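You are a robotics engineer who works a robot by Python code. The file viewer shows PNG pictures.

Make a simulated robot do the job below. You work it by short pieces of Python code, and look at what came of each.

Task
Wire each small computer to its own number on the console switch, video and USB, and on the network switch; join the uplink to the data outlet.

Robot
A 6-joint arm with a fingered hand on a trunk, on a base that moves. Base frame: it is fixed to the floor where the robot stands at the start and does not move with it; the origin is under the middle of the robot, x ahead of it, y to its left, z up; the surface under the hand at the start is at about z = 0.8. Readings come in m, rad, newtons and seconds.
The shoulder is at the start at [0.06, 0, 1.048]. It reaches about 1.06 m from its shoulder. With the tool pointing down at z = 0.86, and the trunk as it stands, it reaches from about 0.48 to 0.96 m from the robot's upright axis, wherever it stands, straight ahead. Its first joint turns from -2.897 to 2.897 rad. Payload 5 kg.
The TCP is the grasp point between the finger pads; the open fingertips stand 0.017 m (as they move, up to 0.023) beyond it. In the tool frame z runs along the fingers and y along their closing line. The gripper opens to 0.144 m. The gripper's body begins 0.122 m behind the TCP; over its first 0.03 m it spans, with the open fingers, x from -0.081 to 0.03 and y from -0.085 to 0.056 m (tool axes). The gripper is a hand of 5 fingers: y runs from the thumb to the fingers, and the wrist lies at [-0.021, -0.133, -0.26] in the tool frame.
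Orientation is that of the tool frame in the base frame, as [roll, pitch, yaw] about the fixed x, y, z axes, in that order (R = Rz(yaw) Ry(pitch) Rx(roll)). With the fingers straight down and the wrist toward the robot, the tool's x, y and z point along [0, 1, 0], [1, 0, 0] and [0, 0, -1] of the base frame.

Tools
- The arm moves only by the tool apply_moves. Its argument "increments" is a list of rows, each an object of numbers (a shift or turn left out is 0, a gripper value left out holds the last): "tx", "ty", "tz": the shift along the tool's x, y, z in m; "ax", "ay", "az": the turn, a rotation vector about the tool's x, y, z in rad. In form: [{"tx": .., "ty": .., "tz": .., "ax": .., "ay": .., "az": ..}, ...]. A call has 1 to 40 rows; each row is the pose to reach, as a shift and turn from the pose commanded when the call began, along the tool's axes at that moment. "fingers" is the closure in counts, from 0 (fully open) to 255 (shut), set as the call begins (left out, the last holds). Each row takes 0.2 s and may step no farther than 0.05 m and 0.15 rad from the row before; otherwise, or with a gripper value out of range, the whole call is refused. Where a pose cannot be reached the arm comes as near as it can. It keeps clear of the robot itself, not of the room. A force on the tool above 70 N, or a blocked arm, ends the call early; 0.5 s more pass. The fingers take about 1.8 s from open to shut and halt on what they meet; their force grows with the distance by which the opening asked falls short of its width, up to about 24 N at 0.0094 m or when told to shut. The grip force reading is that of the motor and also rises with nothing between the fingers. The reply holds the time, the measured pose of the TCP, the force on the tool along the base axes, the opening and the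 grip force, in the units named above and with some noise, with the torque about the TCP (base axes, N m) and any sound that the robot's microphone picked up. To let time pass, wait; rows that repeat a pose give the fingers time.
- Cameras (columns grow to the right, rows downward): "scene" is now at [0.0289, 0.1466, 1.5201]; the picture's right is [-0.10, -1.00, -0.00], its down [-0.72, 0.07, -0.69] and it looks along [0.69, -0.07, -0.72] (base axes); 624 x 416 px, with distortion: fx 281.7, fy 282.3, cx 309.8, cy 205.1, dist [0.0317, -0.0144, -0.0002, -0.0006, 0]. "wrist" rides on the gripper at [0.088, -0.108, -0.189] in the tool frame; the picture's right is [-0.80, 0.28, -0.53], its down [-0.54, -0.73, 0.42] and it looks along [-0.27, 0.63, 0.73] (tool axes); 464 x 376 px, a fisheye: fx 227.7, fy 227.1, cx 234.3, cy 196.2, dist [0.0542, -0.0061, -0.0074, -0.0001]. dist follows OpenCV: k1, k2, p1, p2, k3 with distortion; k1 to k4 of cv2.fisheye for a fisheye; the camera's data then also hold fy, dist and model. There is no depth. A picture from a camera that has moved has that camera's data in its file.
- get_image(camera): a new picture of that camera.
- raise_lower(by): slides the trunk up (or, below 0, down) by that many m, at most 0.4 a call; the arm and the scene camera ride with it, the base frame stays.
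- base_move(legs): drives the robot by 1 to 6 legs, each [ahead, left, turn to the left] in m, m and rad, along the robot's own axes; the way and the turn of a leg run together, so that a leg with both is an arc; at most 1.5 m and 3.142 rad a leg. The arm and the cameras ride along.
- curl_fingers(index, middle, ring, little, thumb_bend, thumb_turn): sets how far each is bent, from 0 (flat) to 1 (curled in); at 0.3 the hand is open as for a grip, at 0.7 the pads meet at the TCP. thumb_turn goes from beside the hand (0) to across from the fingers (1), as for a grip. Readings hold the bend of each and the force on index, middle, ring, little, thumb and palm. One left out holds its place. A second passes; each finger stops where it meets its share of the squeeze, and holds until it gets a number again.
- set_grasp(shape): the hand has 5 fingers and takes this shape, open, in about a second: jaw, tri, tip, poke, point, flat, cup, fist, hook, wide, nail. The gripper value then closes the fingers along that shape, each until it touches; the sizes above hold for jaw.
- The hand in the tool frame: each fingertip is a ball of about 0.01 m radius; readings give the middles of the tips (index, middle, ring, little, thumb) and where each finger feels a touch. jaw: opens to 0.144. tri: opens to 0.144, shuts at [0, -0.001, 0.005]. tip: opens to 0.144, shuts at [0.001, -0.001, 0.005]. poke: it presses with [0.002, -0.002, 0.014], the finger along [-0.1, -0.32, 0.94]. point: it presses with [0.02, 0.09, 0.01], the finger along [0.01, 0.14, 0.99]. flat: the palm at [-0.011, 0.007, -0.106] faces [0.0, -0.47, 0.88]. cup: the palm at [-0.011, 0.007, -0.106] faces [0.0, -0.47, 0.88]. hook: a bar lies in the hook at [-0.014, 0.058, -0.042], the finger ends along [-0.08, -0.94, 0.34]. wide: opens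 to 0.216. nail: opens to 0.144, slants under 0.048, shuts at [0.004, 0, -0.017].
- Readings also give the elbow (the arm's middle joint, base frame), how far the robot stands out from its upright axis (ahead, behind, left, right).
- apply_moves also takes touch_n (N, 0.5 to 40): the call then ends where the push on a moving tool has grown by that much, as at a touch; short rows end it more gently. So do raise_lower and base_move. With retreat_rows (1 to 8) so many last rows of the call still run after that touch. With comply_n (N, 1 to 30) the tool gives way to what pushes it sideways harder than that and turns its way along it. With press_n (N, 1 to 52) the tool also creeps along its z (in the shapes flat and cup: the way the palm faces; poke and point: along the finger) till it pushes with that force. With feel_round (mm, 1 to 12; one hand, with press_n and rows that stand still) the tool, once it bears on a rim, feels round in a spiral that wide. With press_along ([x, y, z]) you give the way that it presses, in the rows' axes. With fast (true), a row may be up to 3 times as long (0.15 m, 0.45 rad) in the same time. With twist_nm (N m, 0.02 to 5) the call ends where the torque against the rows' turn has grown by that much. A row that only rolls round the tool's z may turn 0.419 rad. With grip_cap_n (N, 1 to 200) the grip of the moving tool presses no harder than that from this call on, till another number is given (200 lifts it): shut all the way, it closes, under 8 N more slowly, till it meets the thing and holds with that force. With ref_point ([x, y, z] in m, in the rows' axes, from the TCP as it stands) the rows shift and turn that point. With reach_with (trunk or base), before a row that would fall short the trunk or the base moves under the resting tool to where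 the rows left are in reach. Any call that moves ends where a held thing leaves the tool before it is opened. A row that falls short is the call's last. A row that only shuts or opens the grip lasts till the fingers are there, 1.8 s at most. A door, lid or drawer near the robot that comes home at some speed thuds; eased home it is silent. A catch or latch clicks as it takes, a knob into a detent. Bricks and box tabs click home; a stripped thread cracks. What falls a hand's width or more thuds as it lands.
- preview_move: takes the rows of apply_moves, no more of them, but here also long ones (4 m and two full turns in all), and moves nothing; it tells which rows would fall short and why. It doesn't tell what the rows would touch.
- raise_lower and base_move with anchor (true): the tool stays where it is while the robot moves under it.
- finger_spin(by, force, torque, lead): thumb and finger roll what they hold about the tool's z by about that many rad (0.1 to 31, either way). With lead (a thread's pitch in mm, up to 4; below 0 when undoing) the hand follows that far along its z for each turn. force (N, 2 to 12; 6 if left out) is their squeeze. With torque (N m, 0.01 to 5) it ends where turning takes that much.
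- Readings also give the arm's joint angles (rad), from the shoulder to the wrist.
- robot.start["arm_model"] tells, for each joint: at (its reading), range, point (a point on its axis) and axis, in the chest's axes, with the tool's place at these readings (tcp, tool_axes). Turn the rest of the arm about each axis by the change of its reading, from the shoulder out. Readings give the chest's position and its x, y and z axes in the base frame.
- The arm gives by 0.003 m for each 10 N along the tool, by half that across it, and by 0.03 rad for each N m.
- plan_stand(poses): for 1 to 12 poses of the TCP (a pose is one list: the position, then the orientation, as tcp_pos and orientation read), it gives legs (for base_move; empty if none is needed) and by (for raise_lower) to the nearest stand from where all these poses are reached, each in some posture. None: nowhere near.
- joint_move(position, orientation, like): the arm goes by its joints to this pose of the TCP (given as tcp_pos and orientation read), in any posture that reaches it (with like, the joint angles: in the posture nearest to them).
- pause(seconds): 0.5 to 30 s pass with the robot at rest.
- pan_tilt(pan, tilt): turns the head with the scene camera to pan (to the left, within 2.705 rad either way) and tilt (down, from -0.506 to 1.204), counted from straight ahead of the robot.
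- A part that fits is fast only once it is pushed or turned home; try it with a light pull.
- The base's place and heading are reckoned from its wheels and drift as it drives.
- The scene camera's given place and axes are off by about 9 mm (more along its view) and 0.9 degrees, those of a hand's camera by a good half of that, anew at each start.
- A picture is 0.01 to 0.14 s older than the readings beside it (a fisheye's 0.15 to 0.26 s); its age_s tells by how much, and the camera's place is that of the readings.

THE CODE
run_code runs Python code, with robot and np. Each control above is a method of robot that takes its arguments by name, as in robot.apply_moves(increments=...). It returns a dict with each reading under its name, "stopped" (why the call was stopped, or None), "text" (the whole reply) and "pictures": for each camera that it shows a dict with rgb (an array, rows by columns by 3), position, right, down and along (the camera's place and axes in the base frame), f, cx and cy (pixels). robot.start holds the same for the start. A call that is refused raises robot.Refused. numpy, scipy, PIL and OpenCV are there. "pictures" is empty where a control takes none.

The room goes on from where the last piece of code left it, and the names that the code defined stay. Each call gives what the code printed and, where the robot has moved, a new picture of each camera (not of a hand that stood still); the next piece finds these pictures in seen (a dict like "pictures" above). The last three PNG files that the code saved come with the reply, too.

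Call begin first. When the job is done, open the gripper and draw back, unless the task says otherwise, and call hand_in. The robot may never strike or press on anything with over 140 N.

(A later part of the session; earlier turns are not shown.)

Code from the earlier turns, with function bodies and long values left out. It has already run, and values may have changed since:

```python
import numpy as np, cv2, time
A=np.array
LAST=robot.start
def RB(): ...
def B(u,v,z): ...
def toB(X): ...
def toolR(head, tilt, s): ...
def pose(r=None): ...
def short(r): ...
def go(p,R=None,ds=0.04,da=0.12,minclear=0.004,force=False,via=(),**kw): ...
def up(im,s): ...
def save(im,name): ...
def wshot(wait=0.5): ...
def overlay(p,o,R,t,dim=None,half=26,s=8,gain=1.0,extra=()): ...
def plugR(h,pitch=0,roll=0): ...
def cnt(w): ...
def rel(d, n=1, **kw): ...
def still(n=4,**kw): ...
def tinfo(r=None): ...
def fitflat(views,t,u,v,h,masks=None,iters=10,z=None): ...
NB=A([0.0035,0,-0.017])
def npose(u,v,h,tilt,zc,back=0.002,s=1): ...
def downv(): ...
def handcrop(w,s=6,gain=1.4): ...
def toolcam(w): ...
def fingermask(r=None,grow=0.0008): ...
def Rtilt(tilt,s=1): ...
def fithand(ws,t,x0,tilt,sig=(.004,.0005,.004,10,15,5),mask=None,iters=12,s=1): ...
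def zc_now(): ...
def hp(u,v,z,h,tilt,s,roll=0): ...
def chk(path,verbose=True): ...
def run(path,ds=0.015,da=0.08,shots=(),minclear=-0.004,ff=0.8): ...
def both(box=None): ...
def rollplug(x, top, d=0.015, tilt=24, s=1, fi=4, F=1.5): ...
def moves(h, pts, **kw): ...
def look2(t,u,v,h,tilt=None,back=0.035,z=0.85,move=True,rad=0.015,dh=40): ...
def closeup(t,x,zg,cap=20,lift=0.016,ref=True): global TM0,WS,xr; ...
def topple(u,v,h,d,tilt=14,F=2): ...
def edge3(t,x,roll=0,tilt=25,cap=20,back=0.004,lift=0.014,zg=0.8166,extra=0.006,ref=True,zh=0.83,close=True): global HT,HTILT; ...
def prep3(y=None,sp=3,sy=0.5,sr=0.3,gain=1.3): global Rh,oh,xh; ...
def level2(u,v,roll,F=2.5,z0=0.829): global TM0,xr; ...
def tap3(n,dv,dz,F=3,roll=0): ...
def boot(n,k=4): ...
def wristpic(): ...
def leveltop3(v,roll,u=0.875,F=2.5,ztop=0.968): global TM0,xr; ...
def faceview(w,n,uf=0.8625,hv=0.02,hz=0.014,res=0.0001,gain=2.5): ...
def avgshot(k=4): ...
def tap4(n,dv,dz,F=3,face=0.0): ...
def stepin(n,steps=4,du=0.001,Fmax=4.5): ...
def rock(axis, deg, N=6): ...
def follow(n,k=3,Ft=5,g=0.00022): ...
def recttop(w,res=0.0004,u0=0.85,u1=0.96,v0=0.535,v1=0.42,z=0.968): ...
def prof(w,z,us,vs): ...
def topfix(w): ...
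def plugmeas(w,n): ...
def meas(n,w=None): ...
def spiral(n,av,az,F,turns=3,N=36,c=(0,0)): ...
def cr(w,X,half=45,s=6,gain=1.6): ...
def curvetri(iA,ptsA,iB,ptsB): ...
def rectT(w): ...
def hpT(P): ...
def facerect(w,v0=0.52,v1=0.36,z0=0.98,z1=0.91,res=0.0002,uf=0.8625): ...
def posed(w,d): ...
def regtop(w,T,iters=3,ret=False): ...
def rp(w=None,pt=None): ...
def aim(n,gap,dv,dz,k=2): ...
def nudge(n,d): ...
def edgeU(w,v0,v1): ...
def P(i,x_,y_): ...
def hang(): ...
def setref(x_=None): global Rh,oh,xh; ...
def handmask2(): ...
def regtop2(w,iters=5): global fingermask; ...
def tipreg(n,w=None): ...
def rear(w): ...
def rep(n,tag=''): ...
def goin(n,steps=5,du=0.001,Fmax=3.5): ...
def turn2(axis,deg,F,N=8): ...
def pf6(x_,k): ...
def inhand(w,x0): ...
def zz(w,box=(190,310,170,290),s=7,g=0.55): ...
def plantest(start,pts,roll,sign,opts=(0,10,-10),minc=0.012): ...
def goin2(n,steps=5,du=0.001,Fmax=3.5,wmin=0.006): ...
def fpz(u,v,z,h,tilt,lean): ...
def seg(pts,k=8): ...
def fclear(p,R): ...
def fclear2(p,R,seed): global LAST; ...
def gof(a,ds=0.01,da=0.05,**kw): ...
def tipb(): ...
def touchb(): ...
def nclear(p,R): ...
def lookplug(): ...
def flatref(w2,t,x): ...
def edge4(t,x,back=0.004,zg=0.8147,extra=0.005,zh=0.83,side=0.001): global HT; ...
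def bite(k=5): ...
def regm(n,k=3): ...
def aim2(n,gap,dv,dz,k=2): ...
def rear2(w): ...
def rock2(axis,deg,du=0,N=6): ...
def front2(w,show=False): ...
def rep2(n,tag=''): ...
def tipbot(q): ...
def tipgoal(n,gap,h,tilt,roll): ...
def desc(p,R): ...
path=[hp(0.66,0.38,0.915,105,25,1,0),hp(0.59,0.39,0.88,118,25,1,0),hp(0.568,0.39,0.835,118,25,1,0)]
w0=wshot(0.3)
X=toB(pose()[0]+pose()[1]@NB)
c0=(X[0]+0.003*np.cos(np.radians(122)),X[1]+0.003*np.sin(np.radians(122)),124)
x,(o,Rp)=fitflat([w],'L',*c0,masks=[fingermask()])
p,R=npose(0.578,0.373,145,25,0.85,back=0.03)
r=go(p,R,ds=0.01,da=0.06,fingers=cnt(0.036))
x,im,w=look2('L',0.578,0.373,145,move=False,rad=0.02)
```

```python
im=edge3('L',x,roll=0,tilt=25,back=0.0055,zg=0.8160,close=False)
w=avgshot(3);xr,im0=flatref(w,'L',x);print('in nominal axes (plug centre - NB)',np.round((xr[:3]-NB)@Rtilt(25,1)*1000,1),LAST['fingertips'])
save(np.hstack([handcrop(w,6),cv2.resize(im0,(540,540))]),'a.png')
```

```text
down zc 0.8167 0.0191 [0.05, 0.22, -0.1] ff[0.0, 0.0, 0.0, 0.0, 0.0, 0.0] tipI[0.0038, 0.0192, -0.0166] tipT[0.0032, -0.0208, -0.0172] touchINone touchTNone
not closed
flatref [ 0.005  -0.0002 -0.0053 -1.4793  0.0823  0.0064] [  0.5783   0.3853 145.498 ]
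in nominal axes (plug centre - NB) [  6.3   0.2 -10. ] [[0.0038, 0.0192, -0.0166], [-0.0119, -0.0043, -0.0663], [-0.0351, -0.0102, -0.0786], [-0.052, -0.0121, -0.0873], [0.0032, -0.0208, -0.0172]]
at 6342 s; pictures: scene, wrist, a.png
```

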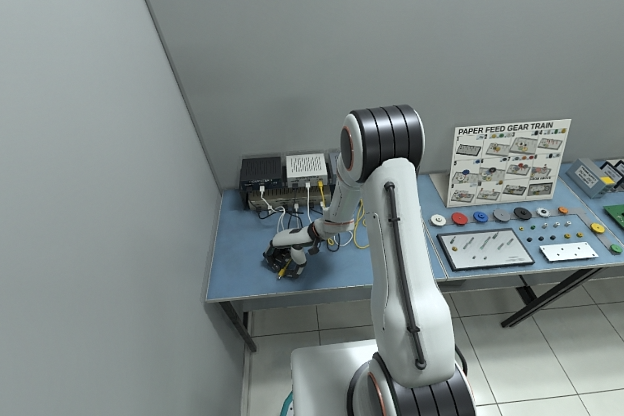

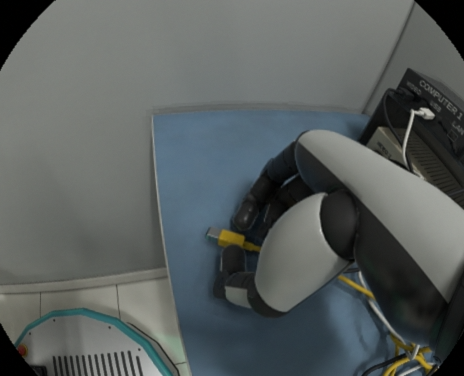

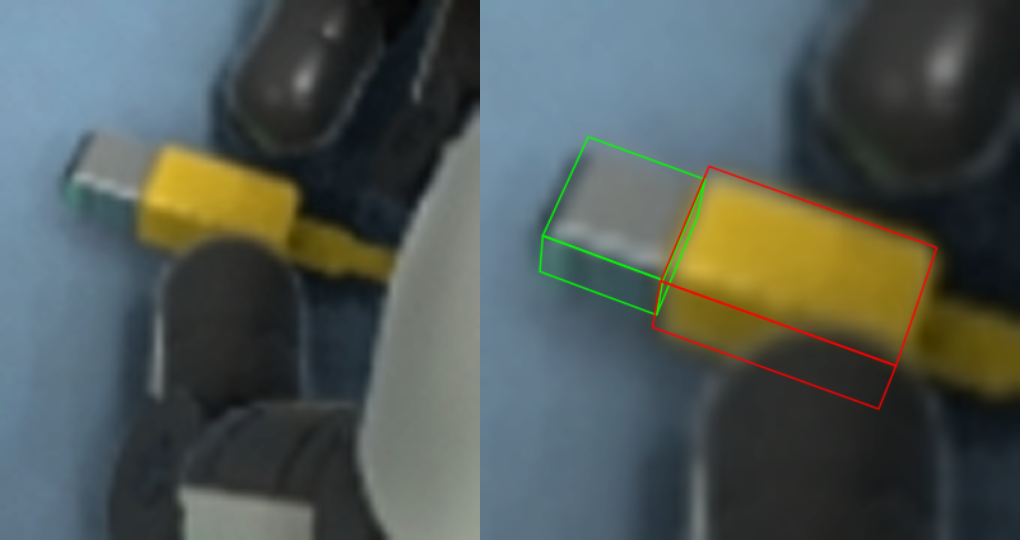

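```python
x=A([0.5783,0.3853,145.5])
r=rel([0,0,-0.0005],n=1);r=still(3);print(zc_now())
im=closeup('L',x,zc_now(),cap=20,lift=0.010);print(np.round((xr[:3]-NB)@Rtilt(25,1)*1000,1));print(bite())
save(im,'a.png')
```

```text
0.8144956890472521
zc 0.8145 ff[0.0, 0.0, 0.0, 0.1, 0.0, 0.1] tipI[0.0038, 0.0192, -0.0166] tipT[0.0032, -0.0208, -0.0172] touchINone touchTNone
shut zc 0.8146 B[0.5802 0.3832 0.7977] F[0.3 0.7 0.5] w0.0085 ff9.0 st=None  ff[8.0, 0.0, 0.0, 0.1, 7.9, 0.0] tipI[0.0049, 0.0127, -0.0162] tipT[0.0027, -0.0166, -0.0177] touchI[0.0023, 0.0055, -0.013] touchT[0.0017, -0.0085, -0.014]
up B[0.5805 0.3847 0.807 ] F[ 1.  -1.4 -0.1] w0.0084 ff8.9 st=None  ff[7.7, 0.0, 0.1, 0.1, 7.9, 0.1] tipI[0.0049, 0.0127, -0.0162] tipT[0.0026, -0.0157, -0.0178] touchI[0.0025, 0.0058, -0.0129] touchT[-0.0002, -0.0081, -0.0134]
flatref [ 0.005  -0.0022 -0.0065 -8.1832 -0.004  -0.0647] [  0.5775   0.3826 138.7126]
[ 5.8  2.2 -8.8]
[[-4.4 -8.7  4.5]
 [-8.3  4.5  3.8]]
at 6351 s; pictures: scene, wrist, a.png
```

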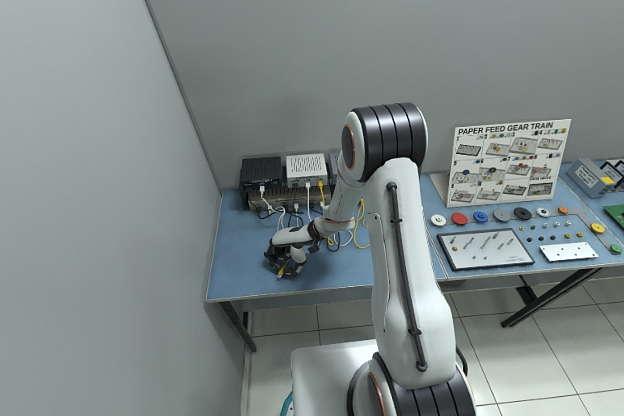

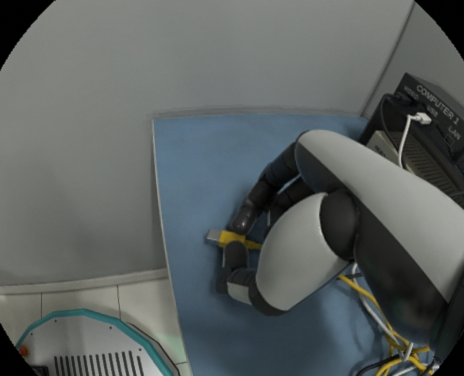

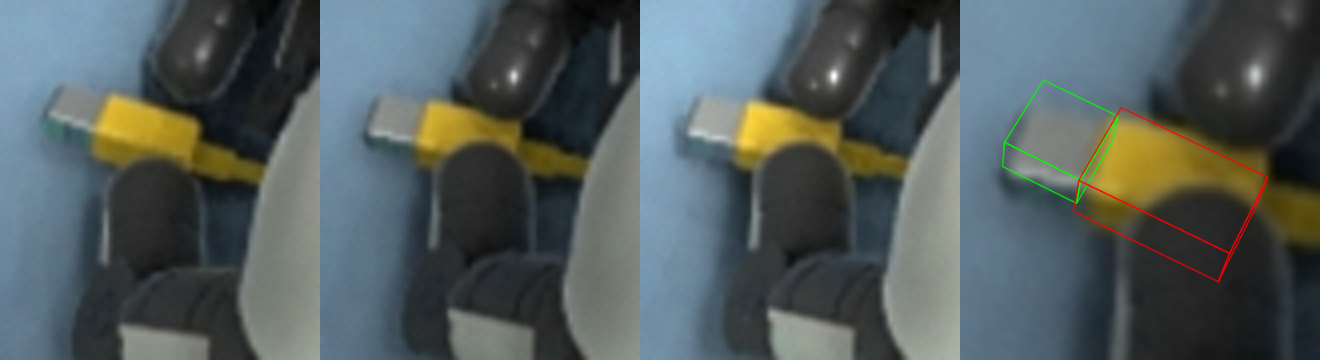

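```python
def zavg(k=5):
    v=[]
    for i in range(k): still(1);v.append(zc_now())
    return np.mean(v),np.std(v)
print(zavg())
r=rel([0,0,0.8140-zc_now()],n=5,touch_n=2);r=still(3);print(zavg(),r['mean force'])
r=moves(0,[(0,0,0),(0,0,0.0005),(0,0,0.001),(0,0,0.002),(0,0,0.003),(0,0,0.004)],fingers=cnt(0.0134+0.005),grip_cap_n=200);r=still(3)
w1=wshot()
r=rel([0,0,0.025],n=4,fingers=cnt(0.03));still(2)
x,im,w=look2('L',0.578,0.385,147,move=False,rad=0.015)
save(np.hstack([handcrop(w1,6),cv2.resize(im,(540,540)),cv2.resize(w['rgb'],(666,540))]),'a.png')
```

```text
(np.float64(0.8238796618087406), np.float64(0.0))
(np.float64(0.8149077092034034), np.float64(3.999999999999559e-05)) [-0.16, 0.03, 0.69]
plug [  0.5801   0.3866 143.3152] coarse [  0.58    0.388 147.   ] 0.61
at 6361 s; pictures: scene, wrist, a.png
```

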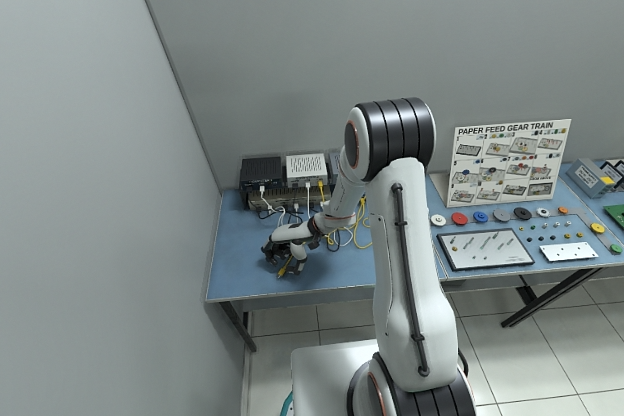

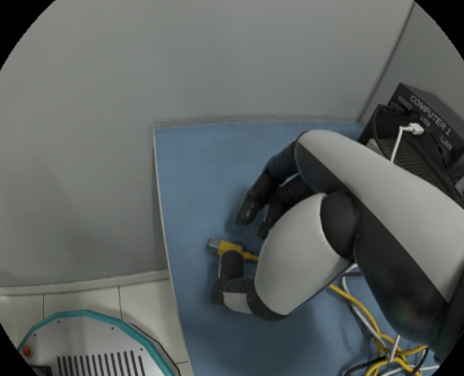

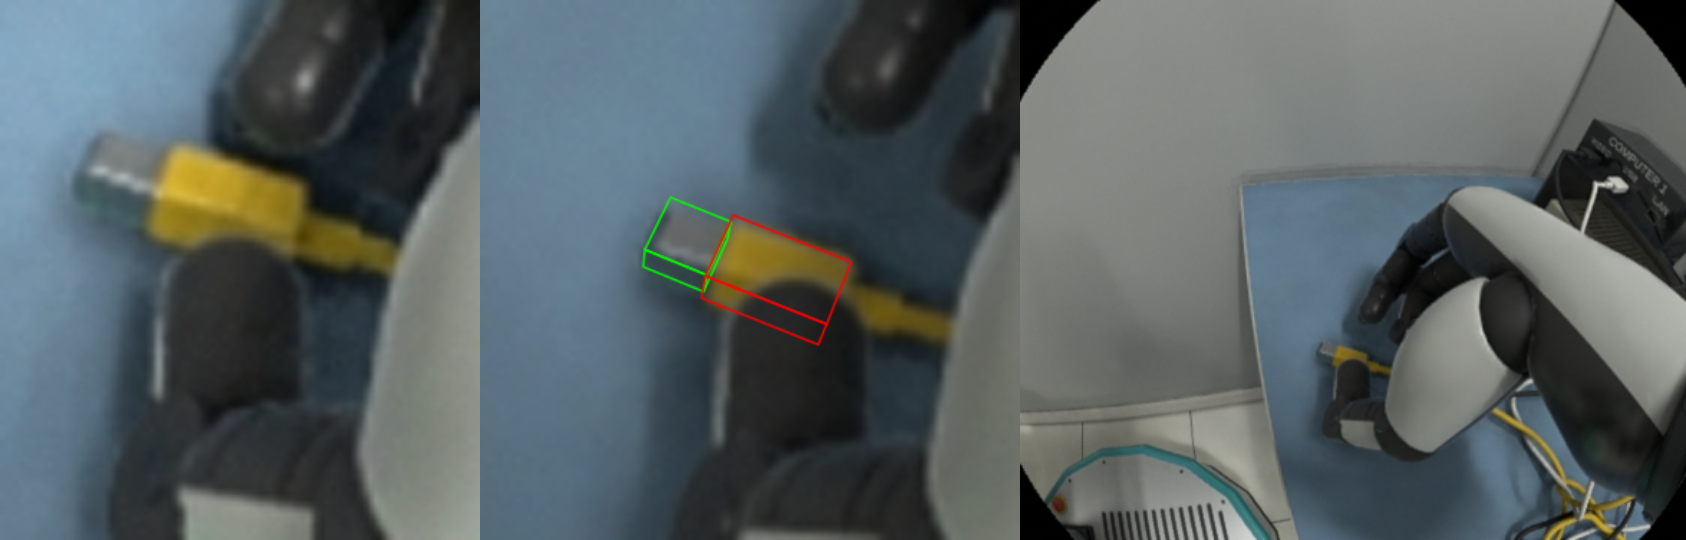

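```python
def toz(zg,tol=0.0004,k=5):
    for i in range(k):
        e=zg-zc_now()
        if abs(e)<tol: break
        rel([0,0,e],n=1);still(2)
    return zc_now()
x=A([0.5798,0.3862,145.0])
im=edge3('L',x,roll=0,tilt=25,back=0.004,zg=0.8166,close=False);print(toz(0.8166))
w=avgshot(3);xr,im0=flatref(w,'L',x);print('in nominal axes (plug centre - NB)',np.round((xr[:3]-NB)@Rtilt(25,1)*1000,1),LAST['fingertips'])
xopen=xr.copy()
r=still(10,fingers=255,grip_cap_n=20);print('shut zc %.4f'%zc_now(),short(r),tinfo());w2=avgshot(2)
save(np.hstack([handcrop(w,6),cv2.resize(im0,(540,540)),handcrop(w2,6)]),'a.png')
```

```text
down zc 0.8159 0.019 [0.01, 0.01, 0.26] ff[0.0, 0.1, 0.2, 0.0, 0.0, 0.0] tipI[0.0039, 0.0206, -0.0161] tipT[0.0025, -0.0212, -0.0177] touchINone touchTNone
not closed
0.8163835510450403
flatref [ 0.0029 -0.0019 -0.0057 -1.5795 -0.0339 -0.1974] [  0.5812   0.3861 143.6003]
in nominal axes (plug centre - NB) [  4.2   1.9 -10.5] [[0.0039, 0.0206, -0.0161], [-0.0122, -0.0058, -0.0669], [-0.0353, -0.0103, -0.0788], [-0.0521, -0.0117, -0.088], [0.0025, -0.0212, -0.0177]]
shut zc 0.8167 B[0.5824 0.3873 0.7998] F[-0.4  0.4  3.9] w0.0066 ff20.0 st=None  ff[20.3, 0.1, 0.0, 0.1, 17.4, 0.0] tipI[0.004, 0.0146, -0.0145] tipT[0.0025, -0.0171, -0.0172] touchI[0.0049, 0.0077, -0.0068] touchT[0.0068, -0.0103, -0.0066]
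at 6376 s; pictures: scene, wrist, a.png
```

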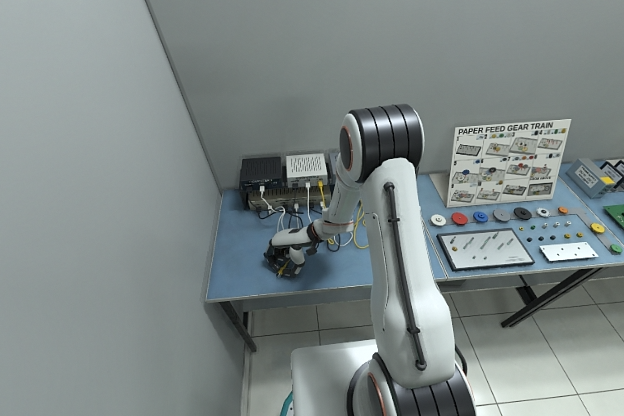

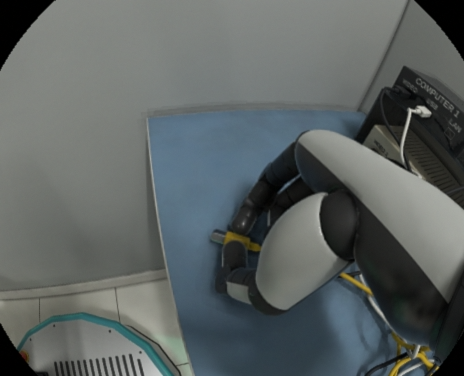

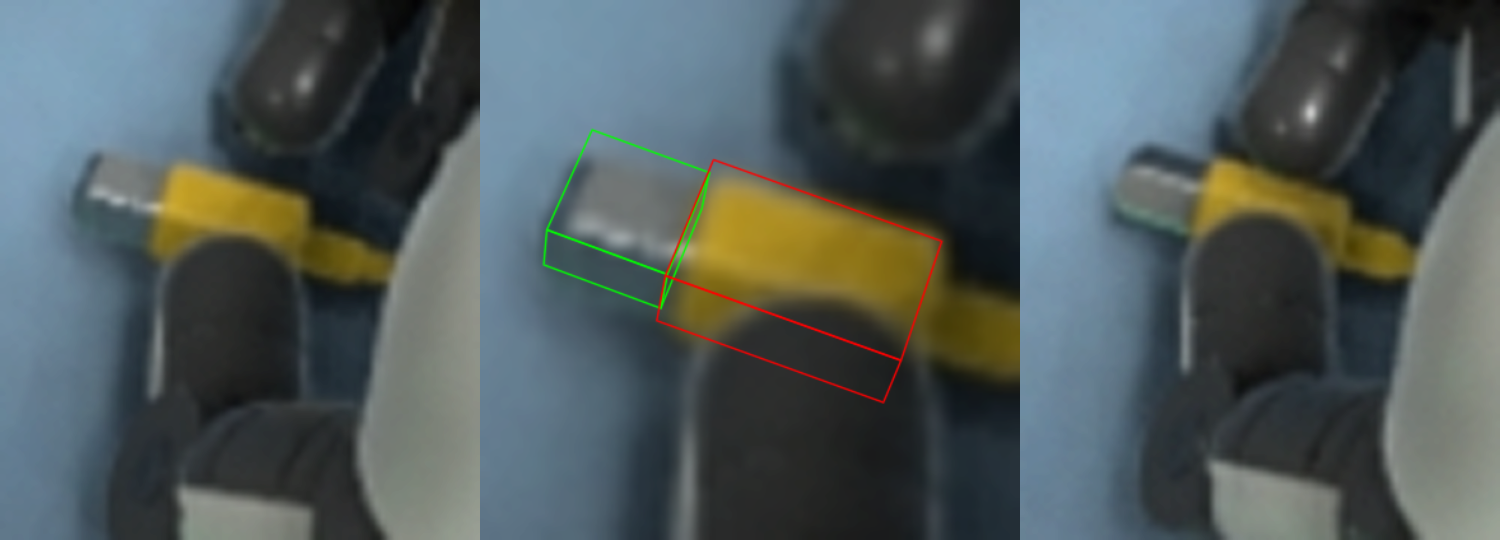

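```python
w2=avgshot(4);ims=[]
for r0 in (20,40,60,80):
    x0=xopen.copy();x0[1]=-0.001;x0[2]-=0.002;x0[5]=r0
    xx,sd,(o_,R_)=fithand([w2],'L',x0,25,sig=(.002,.001,.001,3,2,12));print(r0,np.round(xx,4),np.round(sd,4));ims.append(overlay(toolcam(w2),o_,R_,'L',half=28,s=8,gain=1.5))
save(np.hstack(ims),'a.png');save(handcrop(w2,12,1.6),'b.png')
```

```text
20 [ 0.0006 -0.0009 -0.0081 -4.1388 -0.2421 38.1909] [0.0004 0.0005 0.0008 1.1657 1.5896 2.4629]
40 [ 0.0007  0.0002 -0.0085 -0.6062 -1.3923 46.5065] [0.0004 0.0005 0.0007 0.9889 1.4576 1.2809]
60 [ 0.0005 -0.0009 -0.0077 -4.3352  0.2275 56.5038] [0.0004 0.0005 0.0008 1.0738 1.5426 0.7184]
80 [ 0.0005 -0.0007 -0.0082 -1.6884 -0.3711 87.7215] [0.0004 0.0005 0.0008 1.083  1.6833 2.4698]
at 6378 s; pictures: scene, wrist, a.png, b.png
```

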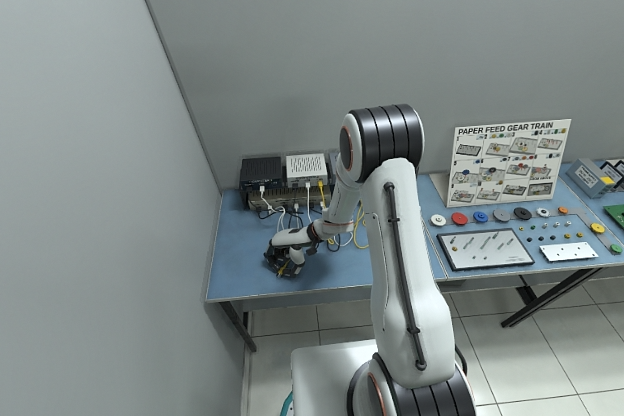

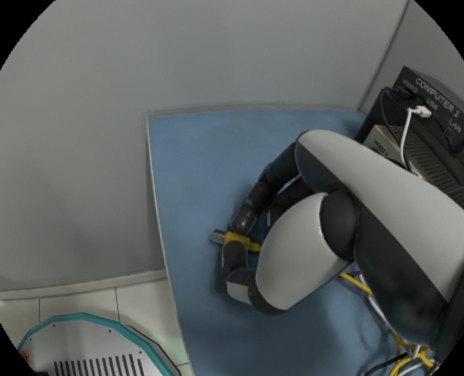

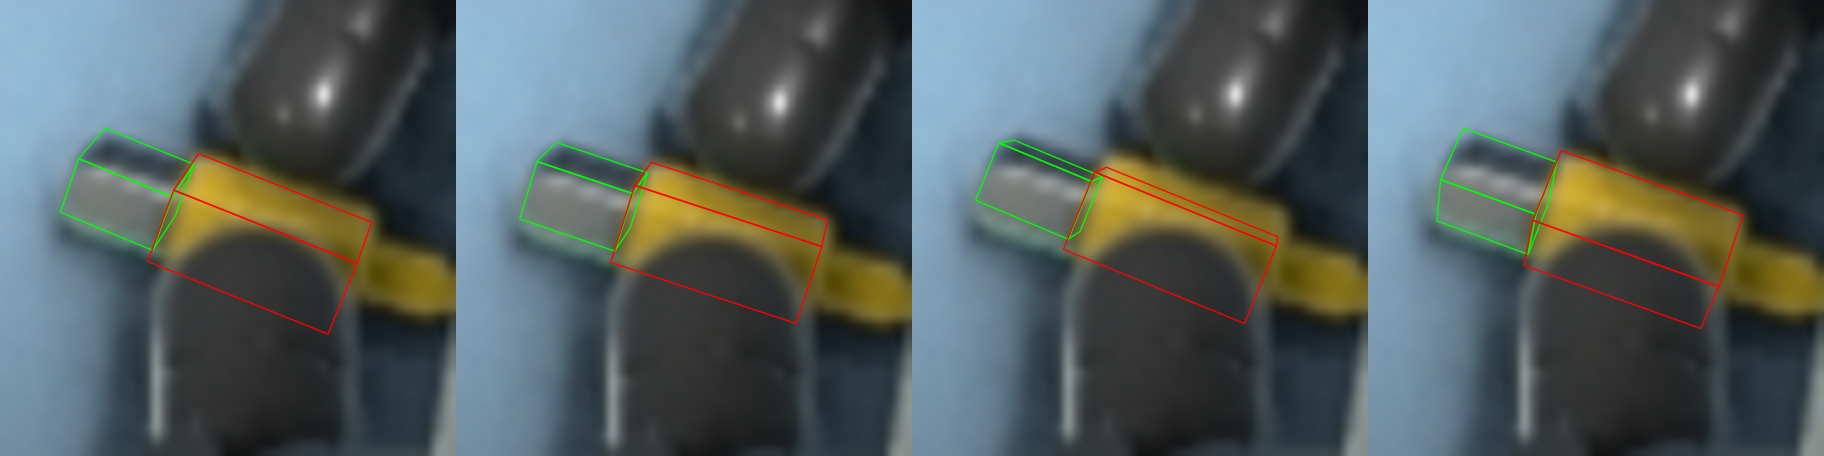

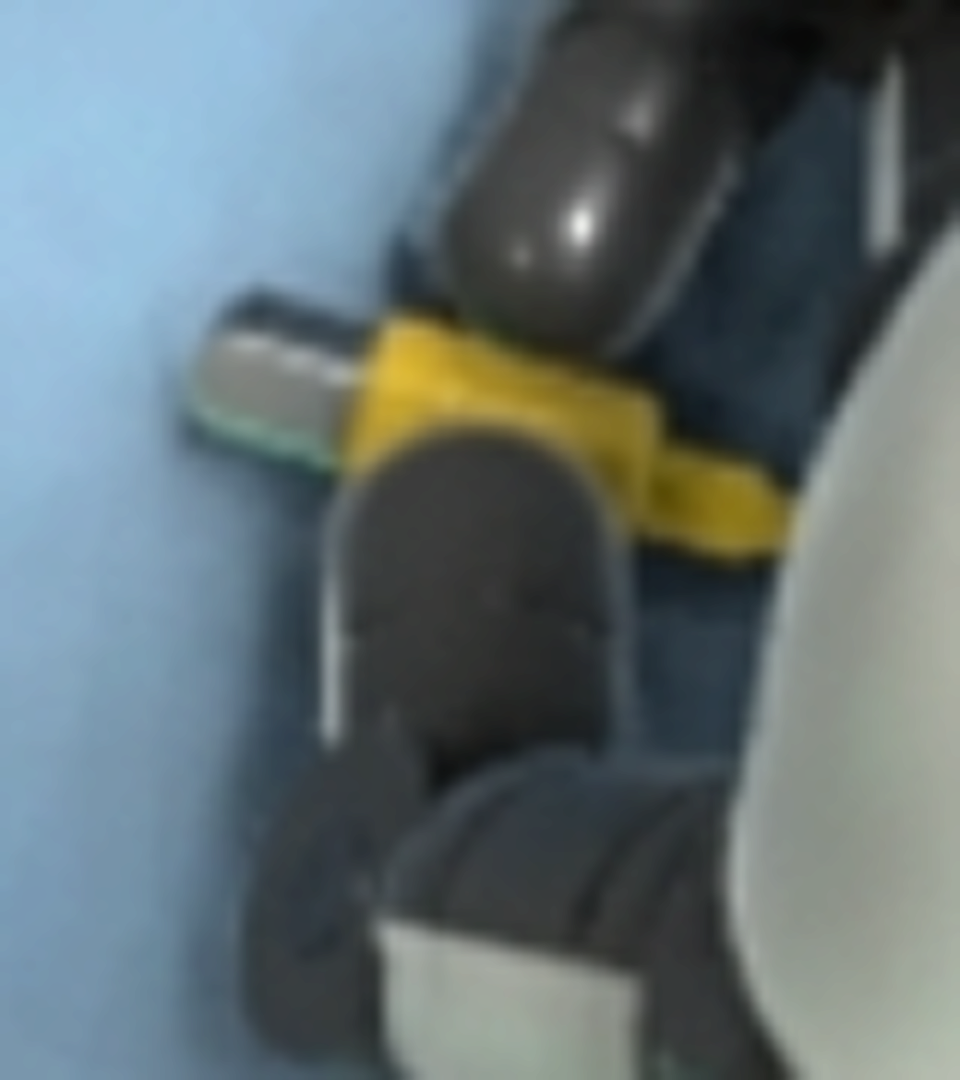

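```python
Rp=plugR(145);left=RB().T@Rp[:,1];ims=[]
r=still(5,fingers=255,grip_cap_n=2);print(short(r),r['mean force'],tinfo(),zc_now());ims.append(handcrop(wshot(0.3),5))
for k in range(2):
    r=rel(left*0.0025+A([0,0,-0.0003]),n=3);r=still(3);print(short(r),r['mean force'],tinfo(),zc_now());ims.append(handcrop(wshot(0.3),5))
save(np.hstack(ims),'a.png')
```

```text
B[0.5825 0.3873 0.7998] F[ 0.5 -0.5  3.2] w0.0070 ff2.4 st=None  [0.6, 0.39, 3.3] ff[7.9, 0.0, 0.0, 0.0, 4.7, 0.0] tipI[0.0055, 0.0144, -0.0146] tipT[0.003, -0.0166, -0.0168] touchI[0.0038, 0.0082, -0.0068] touchT[0.0049, -0.0096, -0.0079] 0.8166835510450403
B[0.5811 0.3856 0.8001] F[0.8 2.3 5.2] w0.0071 ff1.9 st=None  [1.8, 2.09, 5.23] ff[9.4, 0.0, 0.0, 0.1, 3.6, 0.0] tipI[0.0055, 0.0144, -0.0146] tipT[0.003, -0.0166, -0.0168] touchI[0.0026, 0.0081, -0.0077] touchT[0.005, -0.0093, -0.0079] 0.8169876769564338
B[0.5788 0.3831 0.8007] F[0.  1.5 3.1] w0.0070 ff2.4 st=None  [1.38, 1.59, 2.72] ff[7.5, 0.0, 0.0, 0.0, 3.5, 0.0] tipI[0.0055, 0.0144, -0.0146] tipT[0.003, -0.0166, -0.0168] touchI[0.0032, 0.0078, -0.0079] touchT[0.0049, -0.0083, -0.0066] 0.8175876769564338
at 6384 s; pictures: scene, wrist, a.png
```

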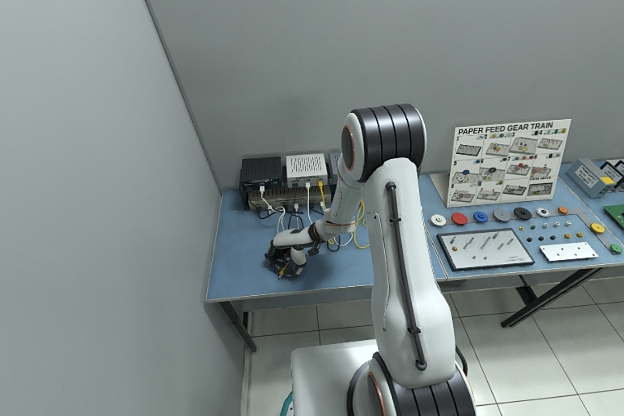

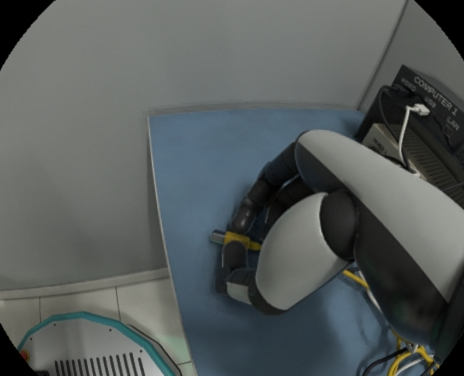

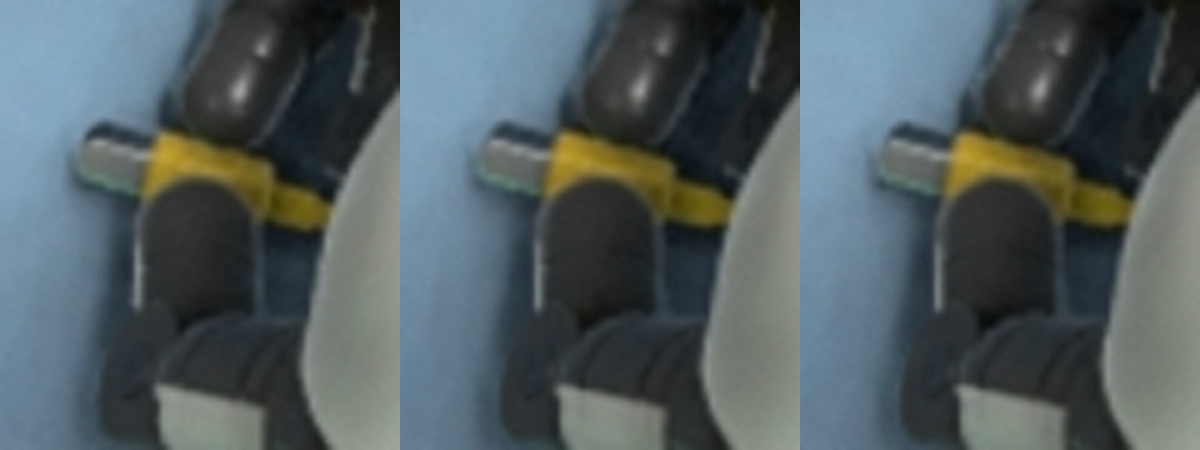

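```python
ims=[]
for op in (0.0105,0.014,0.018):
    r=rel(left*0.0012+A([0,0,-0.0004]),n=1,fingers=cnt(op),grip_cap_n=200);r=still(3);print(short(r),r['mean force'],tinfo(),zc_now());ims.append(handcrop(wshot(0.3),6))
save(np.hstack(ims),'a.png')
```

```text
B[0.5777 0.3815 0.7982] F[-0.6  0.8  0.2] w0.0117 ff0.2 st=None  [0.37, 0.78, 0.67] ff[0.7, 0.0, 0.0, 0.1, 0.2, 0.0] tipI[0.0037, 0.016, -0.0162] tipT[0.0029, -0.0169, -0.018] touchI[0.0014, 0.0084, -0.0097] touchTNone 0.8150875662338442
B[0.578  0.3806 0.7993] F[-0.3 -0.3 -0.1] w0.0142 ff0.0 st=None  [0.26, 0.01, 0.18] ff[0.0, 0.0, 0.0, 0.1, 0.0, 0.1] tipI[0.0033, 0.0181, -0.0162] tipT[0.0032, -0.0185, -0.0171] touchINone touchTNone 0.8161875662338441
B[0.5756 0.3803 0.7972] F[-0.2  0.6 -0.1] w0.0168 ff0.1 st=None  [0.1, 0.17, 0.2] ff[0.0, 0.1, 0.1, 0.0, 0.0, 0.0] tipI[0.0034, 0.0192, -0.016] tipT[0.0024, -0.0199, -0.0166] touchINone touchTNone 0.8140875662338442
at 6390 s; pictures: scene, wrist, a.png
```

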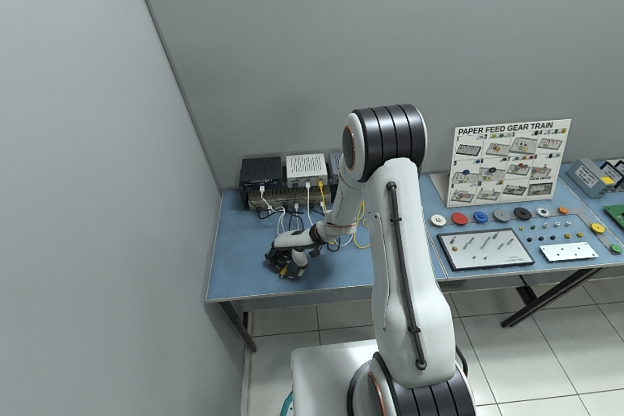

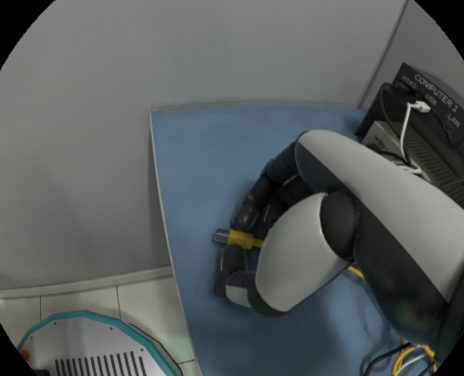

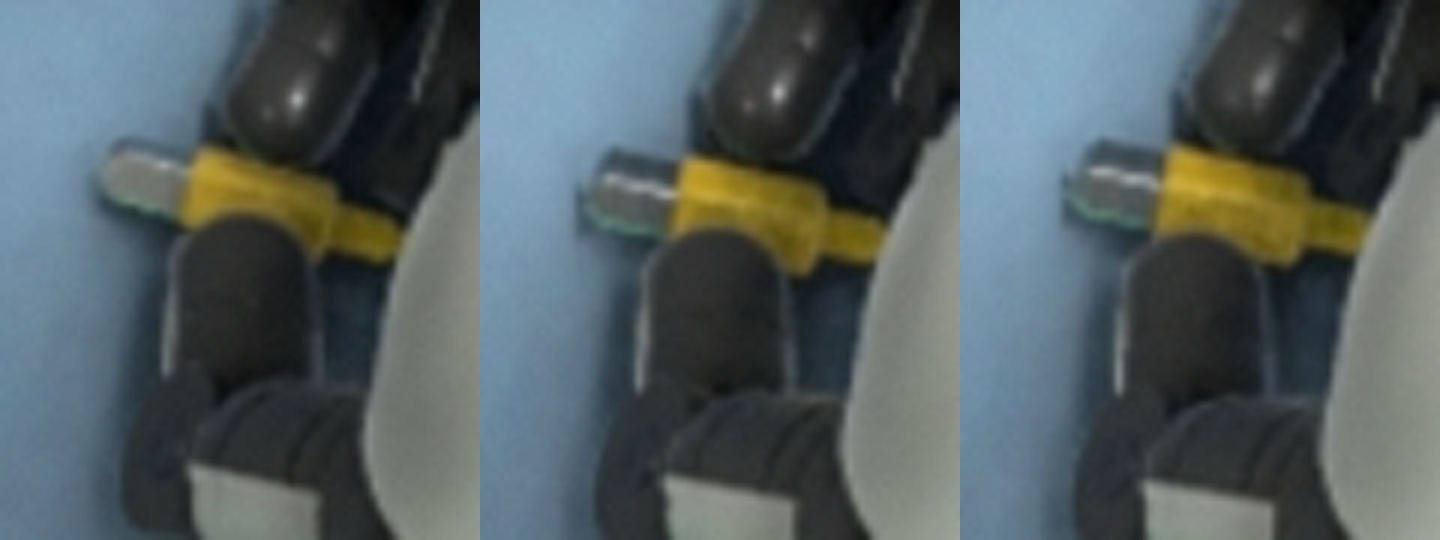

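```python
r=rel([0,0,0.02],n=4,fingers=cnt(0.03))
p,R=npose(0.578,0.383,147,25,0.845,back=0.028);r=go(p,R,ds=0.01,da=0.06);still(2)
w=avgshot(3)
x,im,w_=look2('L',0.579,0.383,147,move=False,rad=0.015)
save(np.hstack([cv2.resize(im,(540,540)),np.clip(up(w['rgb'][195:270,165:260],7).astype(float)*1.4,0,255).astype(np.uint8)[:540] if False else cv2.resize(np.clip(w['rgb'][195:285,165:275].astype(float)*1.4,0,255).astype(np.uint8),(660,540),interpolation=cv2.INTER_CUBIC)]),'a.png');save(both(),'b.png')
```

```text
plug [  0.5817   0.3789 151.1611] coarse [  0.58   0.38 155.  ] 0.62
at 6395 s; pictures: scene, wrist, a.png, b.png
```

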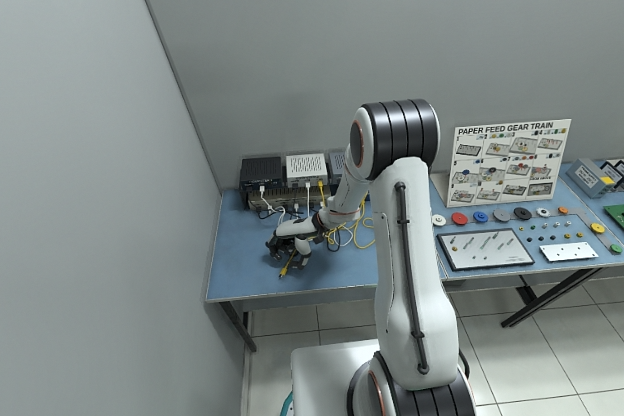

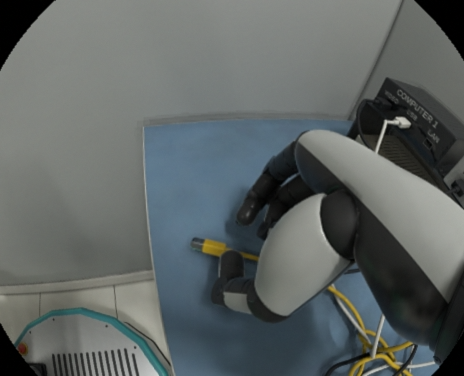

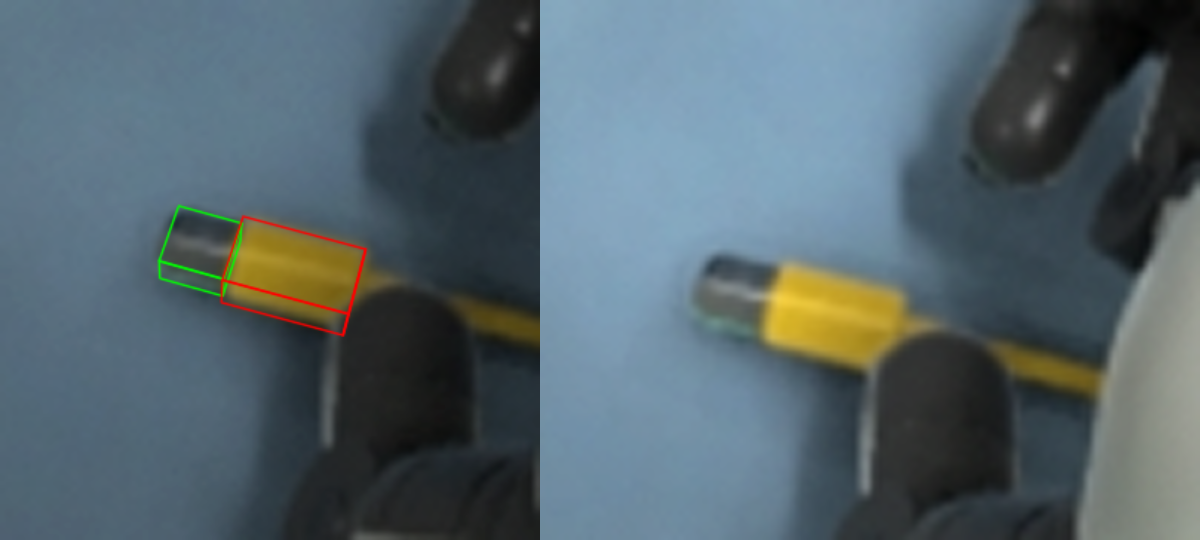

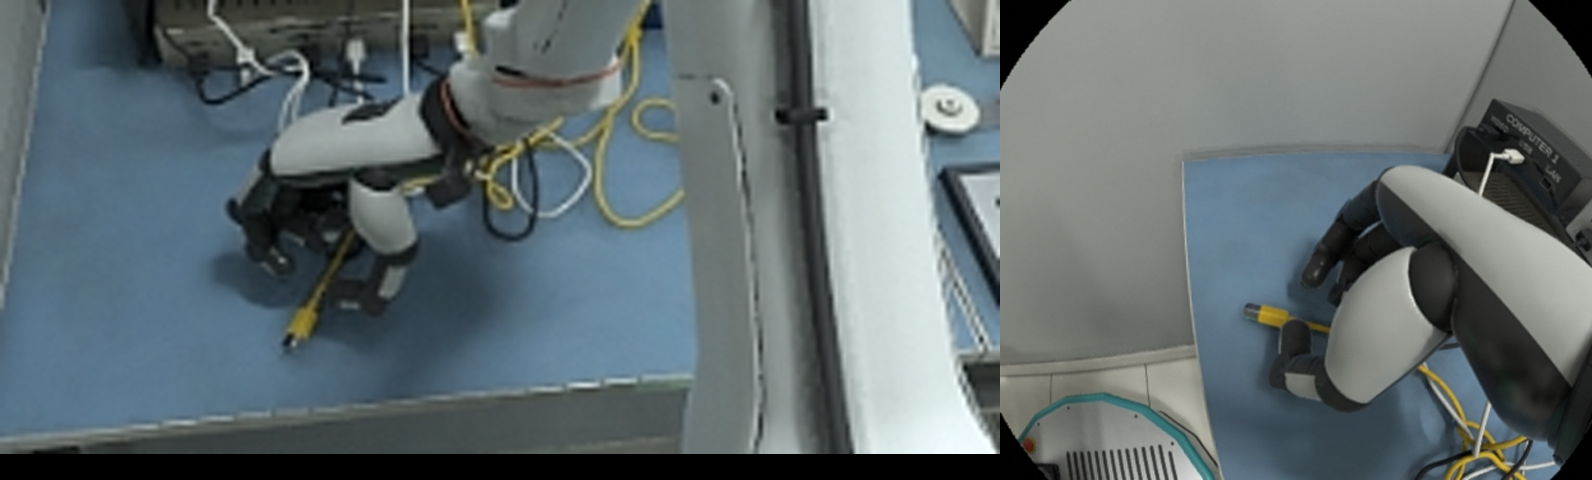

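```python
left=RB().T@plugR(151)[:,1]
xx=A([x[0]+left[0]*0.0005,x[1]+left[1]*0.0005,151])
R=toolR(xx[2],25,1);tip=A(LAST['fingertips'][0]);p=B(xx[0],xx[1],0.8145+0.009+0.012)-R@tip;go(p,R,ds=0.008)
im1=rollplug(xx,0.8145,d=-0.004,tilt=25,fi=0,F=1.5)
p,R=npose(0.578,0.379,150,25,0.845,back=0.032);r=go(p,R,ds=0.01,da=0.06);still(2)
x,im,w_=look2('L',0.579,0.379,150,move=False,rad=0.015)
save(np.hstack([im1,cv2.resize(im,(360,360)),cv2.resize(np.clip(w_['rgb'][205:275,165:245].astype(float)*1.4,0,255).astype(np.uint8),(411,360),interpolation=cv2.INTER_CUBIC)]),'a.png')
```

```text
on top z 0.8278 B[0.5646 0.3587 0.8123] F[-0.1 -0.2 -0.4] w0.0265 ff0.1 st=None  ff[0.3, 0.1, 0.0, 0.1, 0.1, 0.0] tipI[0.0024, 0.025, -0.0158] tipT[0.0032, -0.0267, -0.0169] touchI[-0.0038, 0.0219, -0.0068] touchTNone
rolled z 0.8224 B[0.562  0.3548 0.807 ] F[-0.2 -0.1  0.9] w0.0265 ff0.1 st=None  ff[0.3, 0.1, 0.0, 0.0, 0.0, 0.1] tipI[0.0024, 0.025, -0.0158] tipT[0.0032, -0.0267, -0.0169] touchINone touchTNone
plug [  0.5804   0.3768 150.1143] coarse [  0.58    0.377 150.   ] 0.59
at 6408 s; pictures: scene, wrist, a.png
```

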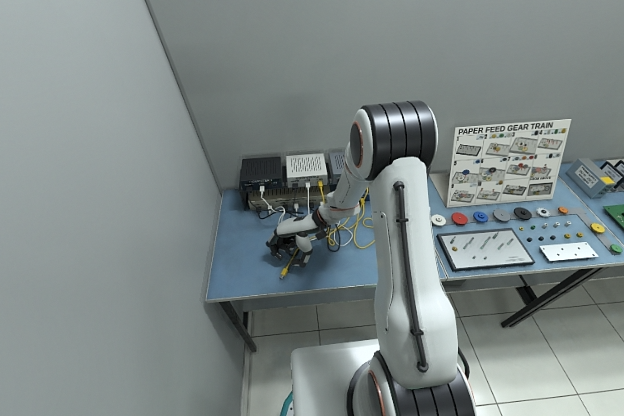

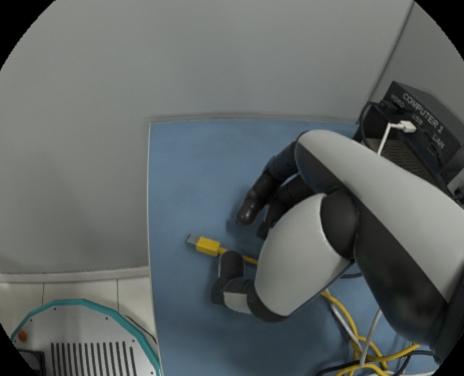

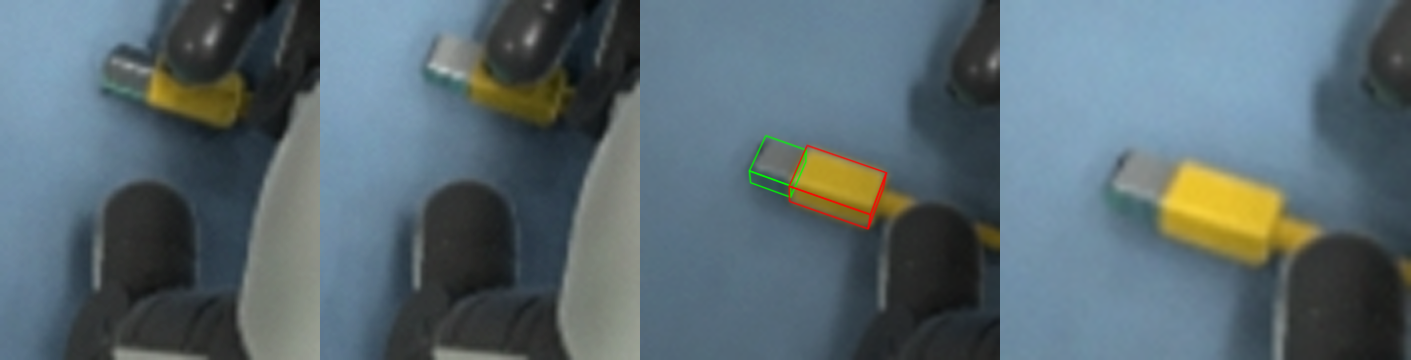

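```python
im=edge3('L',x,roll=0,tilt=25,back=0.0048,zg=0.8166,close=False)
for k in range(3):
    w=avgshot(3);xr,im0=flatref(w,'L',x);e=(xr[:3]-NB)@Rtilt(25,1)*1000;print('plug centre - NB',np.round(e,1),'zc %.4f'%zc_now(),LAST['fingertips'][0],LAST['fingertips'][4])
    d=A([e[0]-5.0,e[1]-0.1,(0.8162-zc_now())*1000])
    if abs(d[0])<0.9 and abs(d[1])<0.6 and abs(d[2])<0.45: break
    if k==2: break
    Rq=RB().T@plugR(x[2]);rel(Rq@d/1000,n=1);still(3)
save(np.hstack([handcrop(w,6),cv2.resize(im0,(540,540))]),'a.png')
```

```text
down zc 0.8156 0.0176 [0.06, 0.16, 0.49] ff[0.0, 0.0, 0.0, 0.1, 0.0, 0.1] tipI[0.0033, 0.02, -0.0159] tipT[0.0026, -0.0215, -0.0173] touchINone touchTNone
not closed
flatref [ 0.0023 -0.0013 -0.0069 -1.8579  0.1605 -0.2324] [  0.5794   0.3764 148.2882]
plug centre - NB [ 3.1  1.3 -9.6] zc 0.8156 [0.0033, 0.02, -0.0159] [0.0026, -0.0215, -0.0173]
flatref [ 0.0035 -0.0006 -0.0045 -1.3799  0.1439 -0.2034] [  0.5791   0.3769 148.7116]
plug centre - NB [  5.3   0.6 -11.4] zc 0.8171 [0.0033, 0.02, -0.0159] [0.0026, -0.0215, -0.0173]
flatref [ 0.0034  0.0011 -0.0055 -1.4245  0.089  -0.2536] [  0.5802   0.3767 148.637 ]
plug centre - NB [  4.8  -1.1 -10.5] zc 0.8163 [0.0033, 0.02, -0.0159] [0.0026, -0.0215, -0.0173]
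at 6421 s; pictures: scene, wrist, a.png
```

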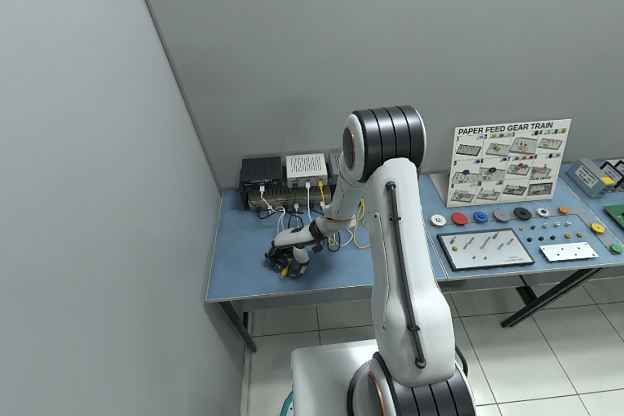

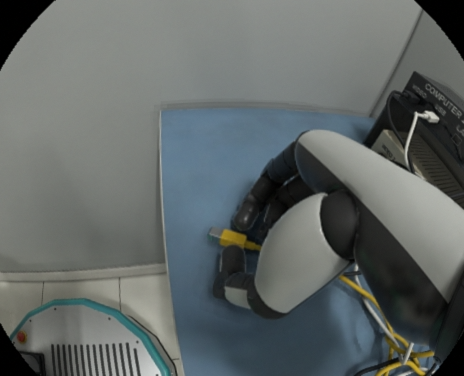

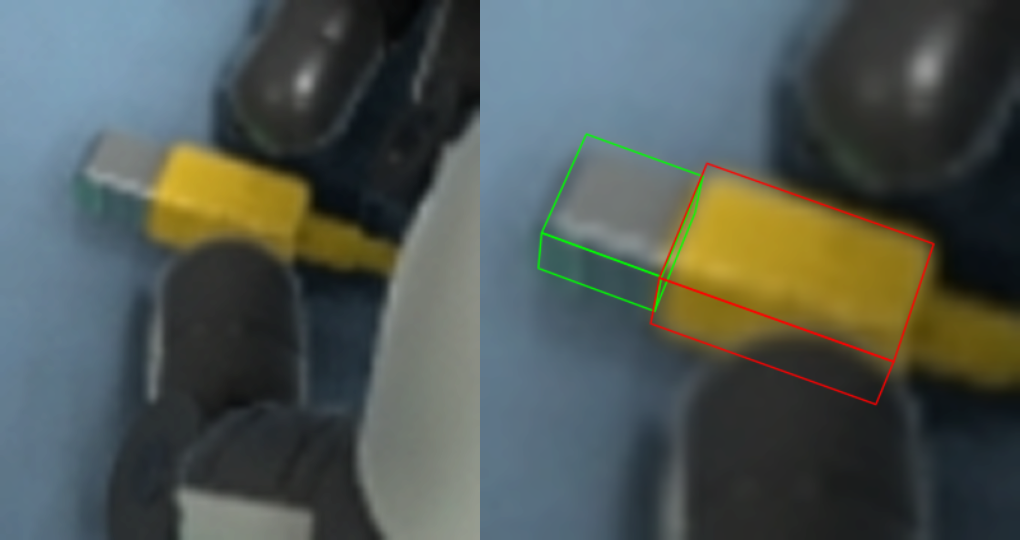

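```python
xopen=xr.copy()
r=still(12,fingers=255,grip_cap_n=5);print('shut zc %.4f'%zc_now(),short(r),r['mean force'],tinfo());w2=avgshot(2)
save(np.hstack([handcrop(w,6),handcrop(w2,6)]),'a.png')
```

```text
shut zc 0.8163 B[0.5811 0.3753 0.7994] F[-0.8 -0.  -0.9] w0.0078 ff5.6 st=None  [0.04, -0.05, 0.1] ff[4.0, 0.1, 0.0, 0.0, 4.2, 0.0] tipI[0.0055, 0.0146, -0.0152] tipT[0.0035, -0.0163, -0.0168] touchI[0.0035, 0.0066, -0.0121] touchT[0.0001, -0.0077, -0.0107]
at 6425 s; pictures: scene, wrist, a.png
```

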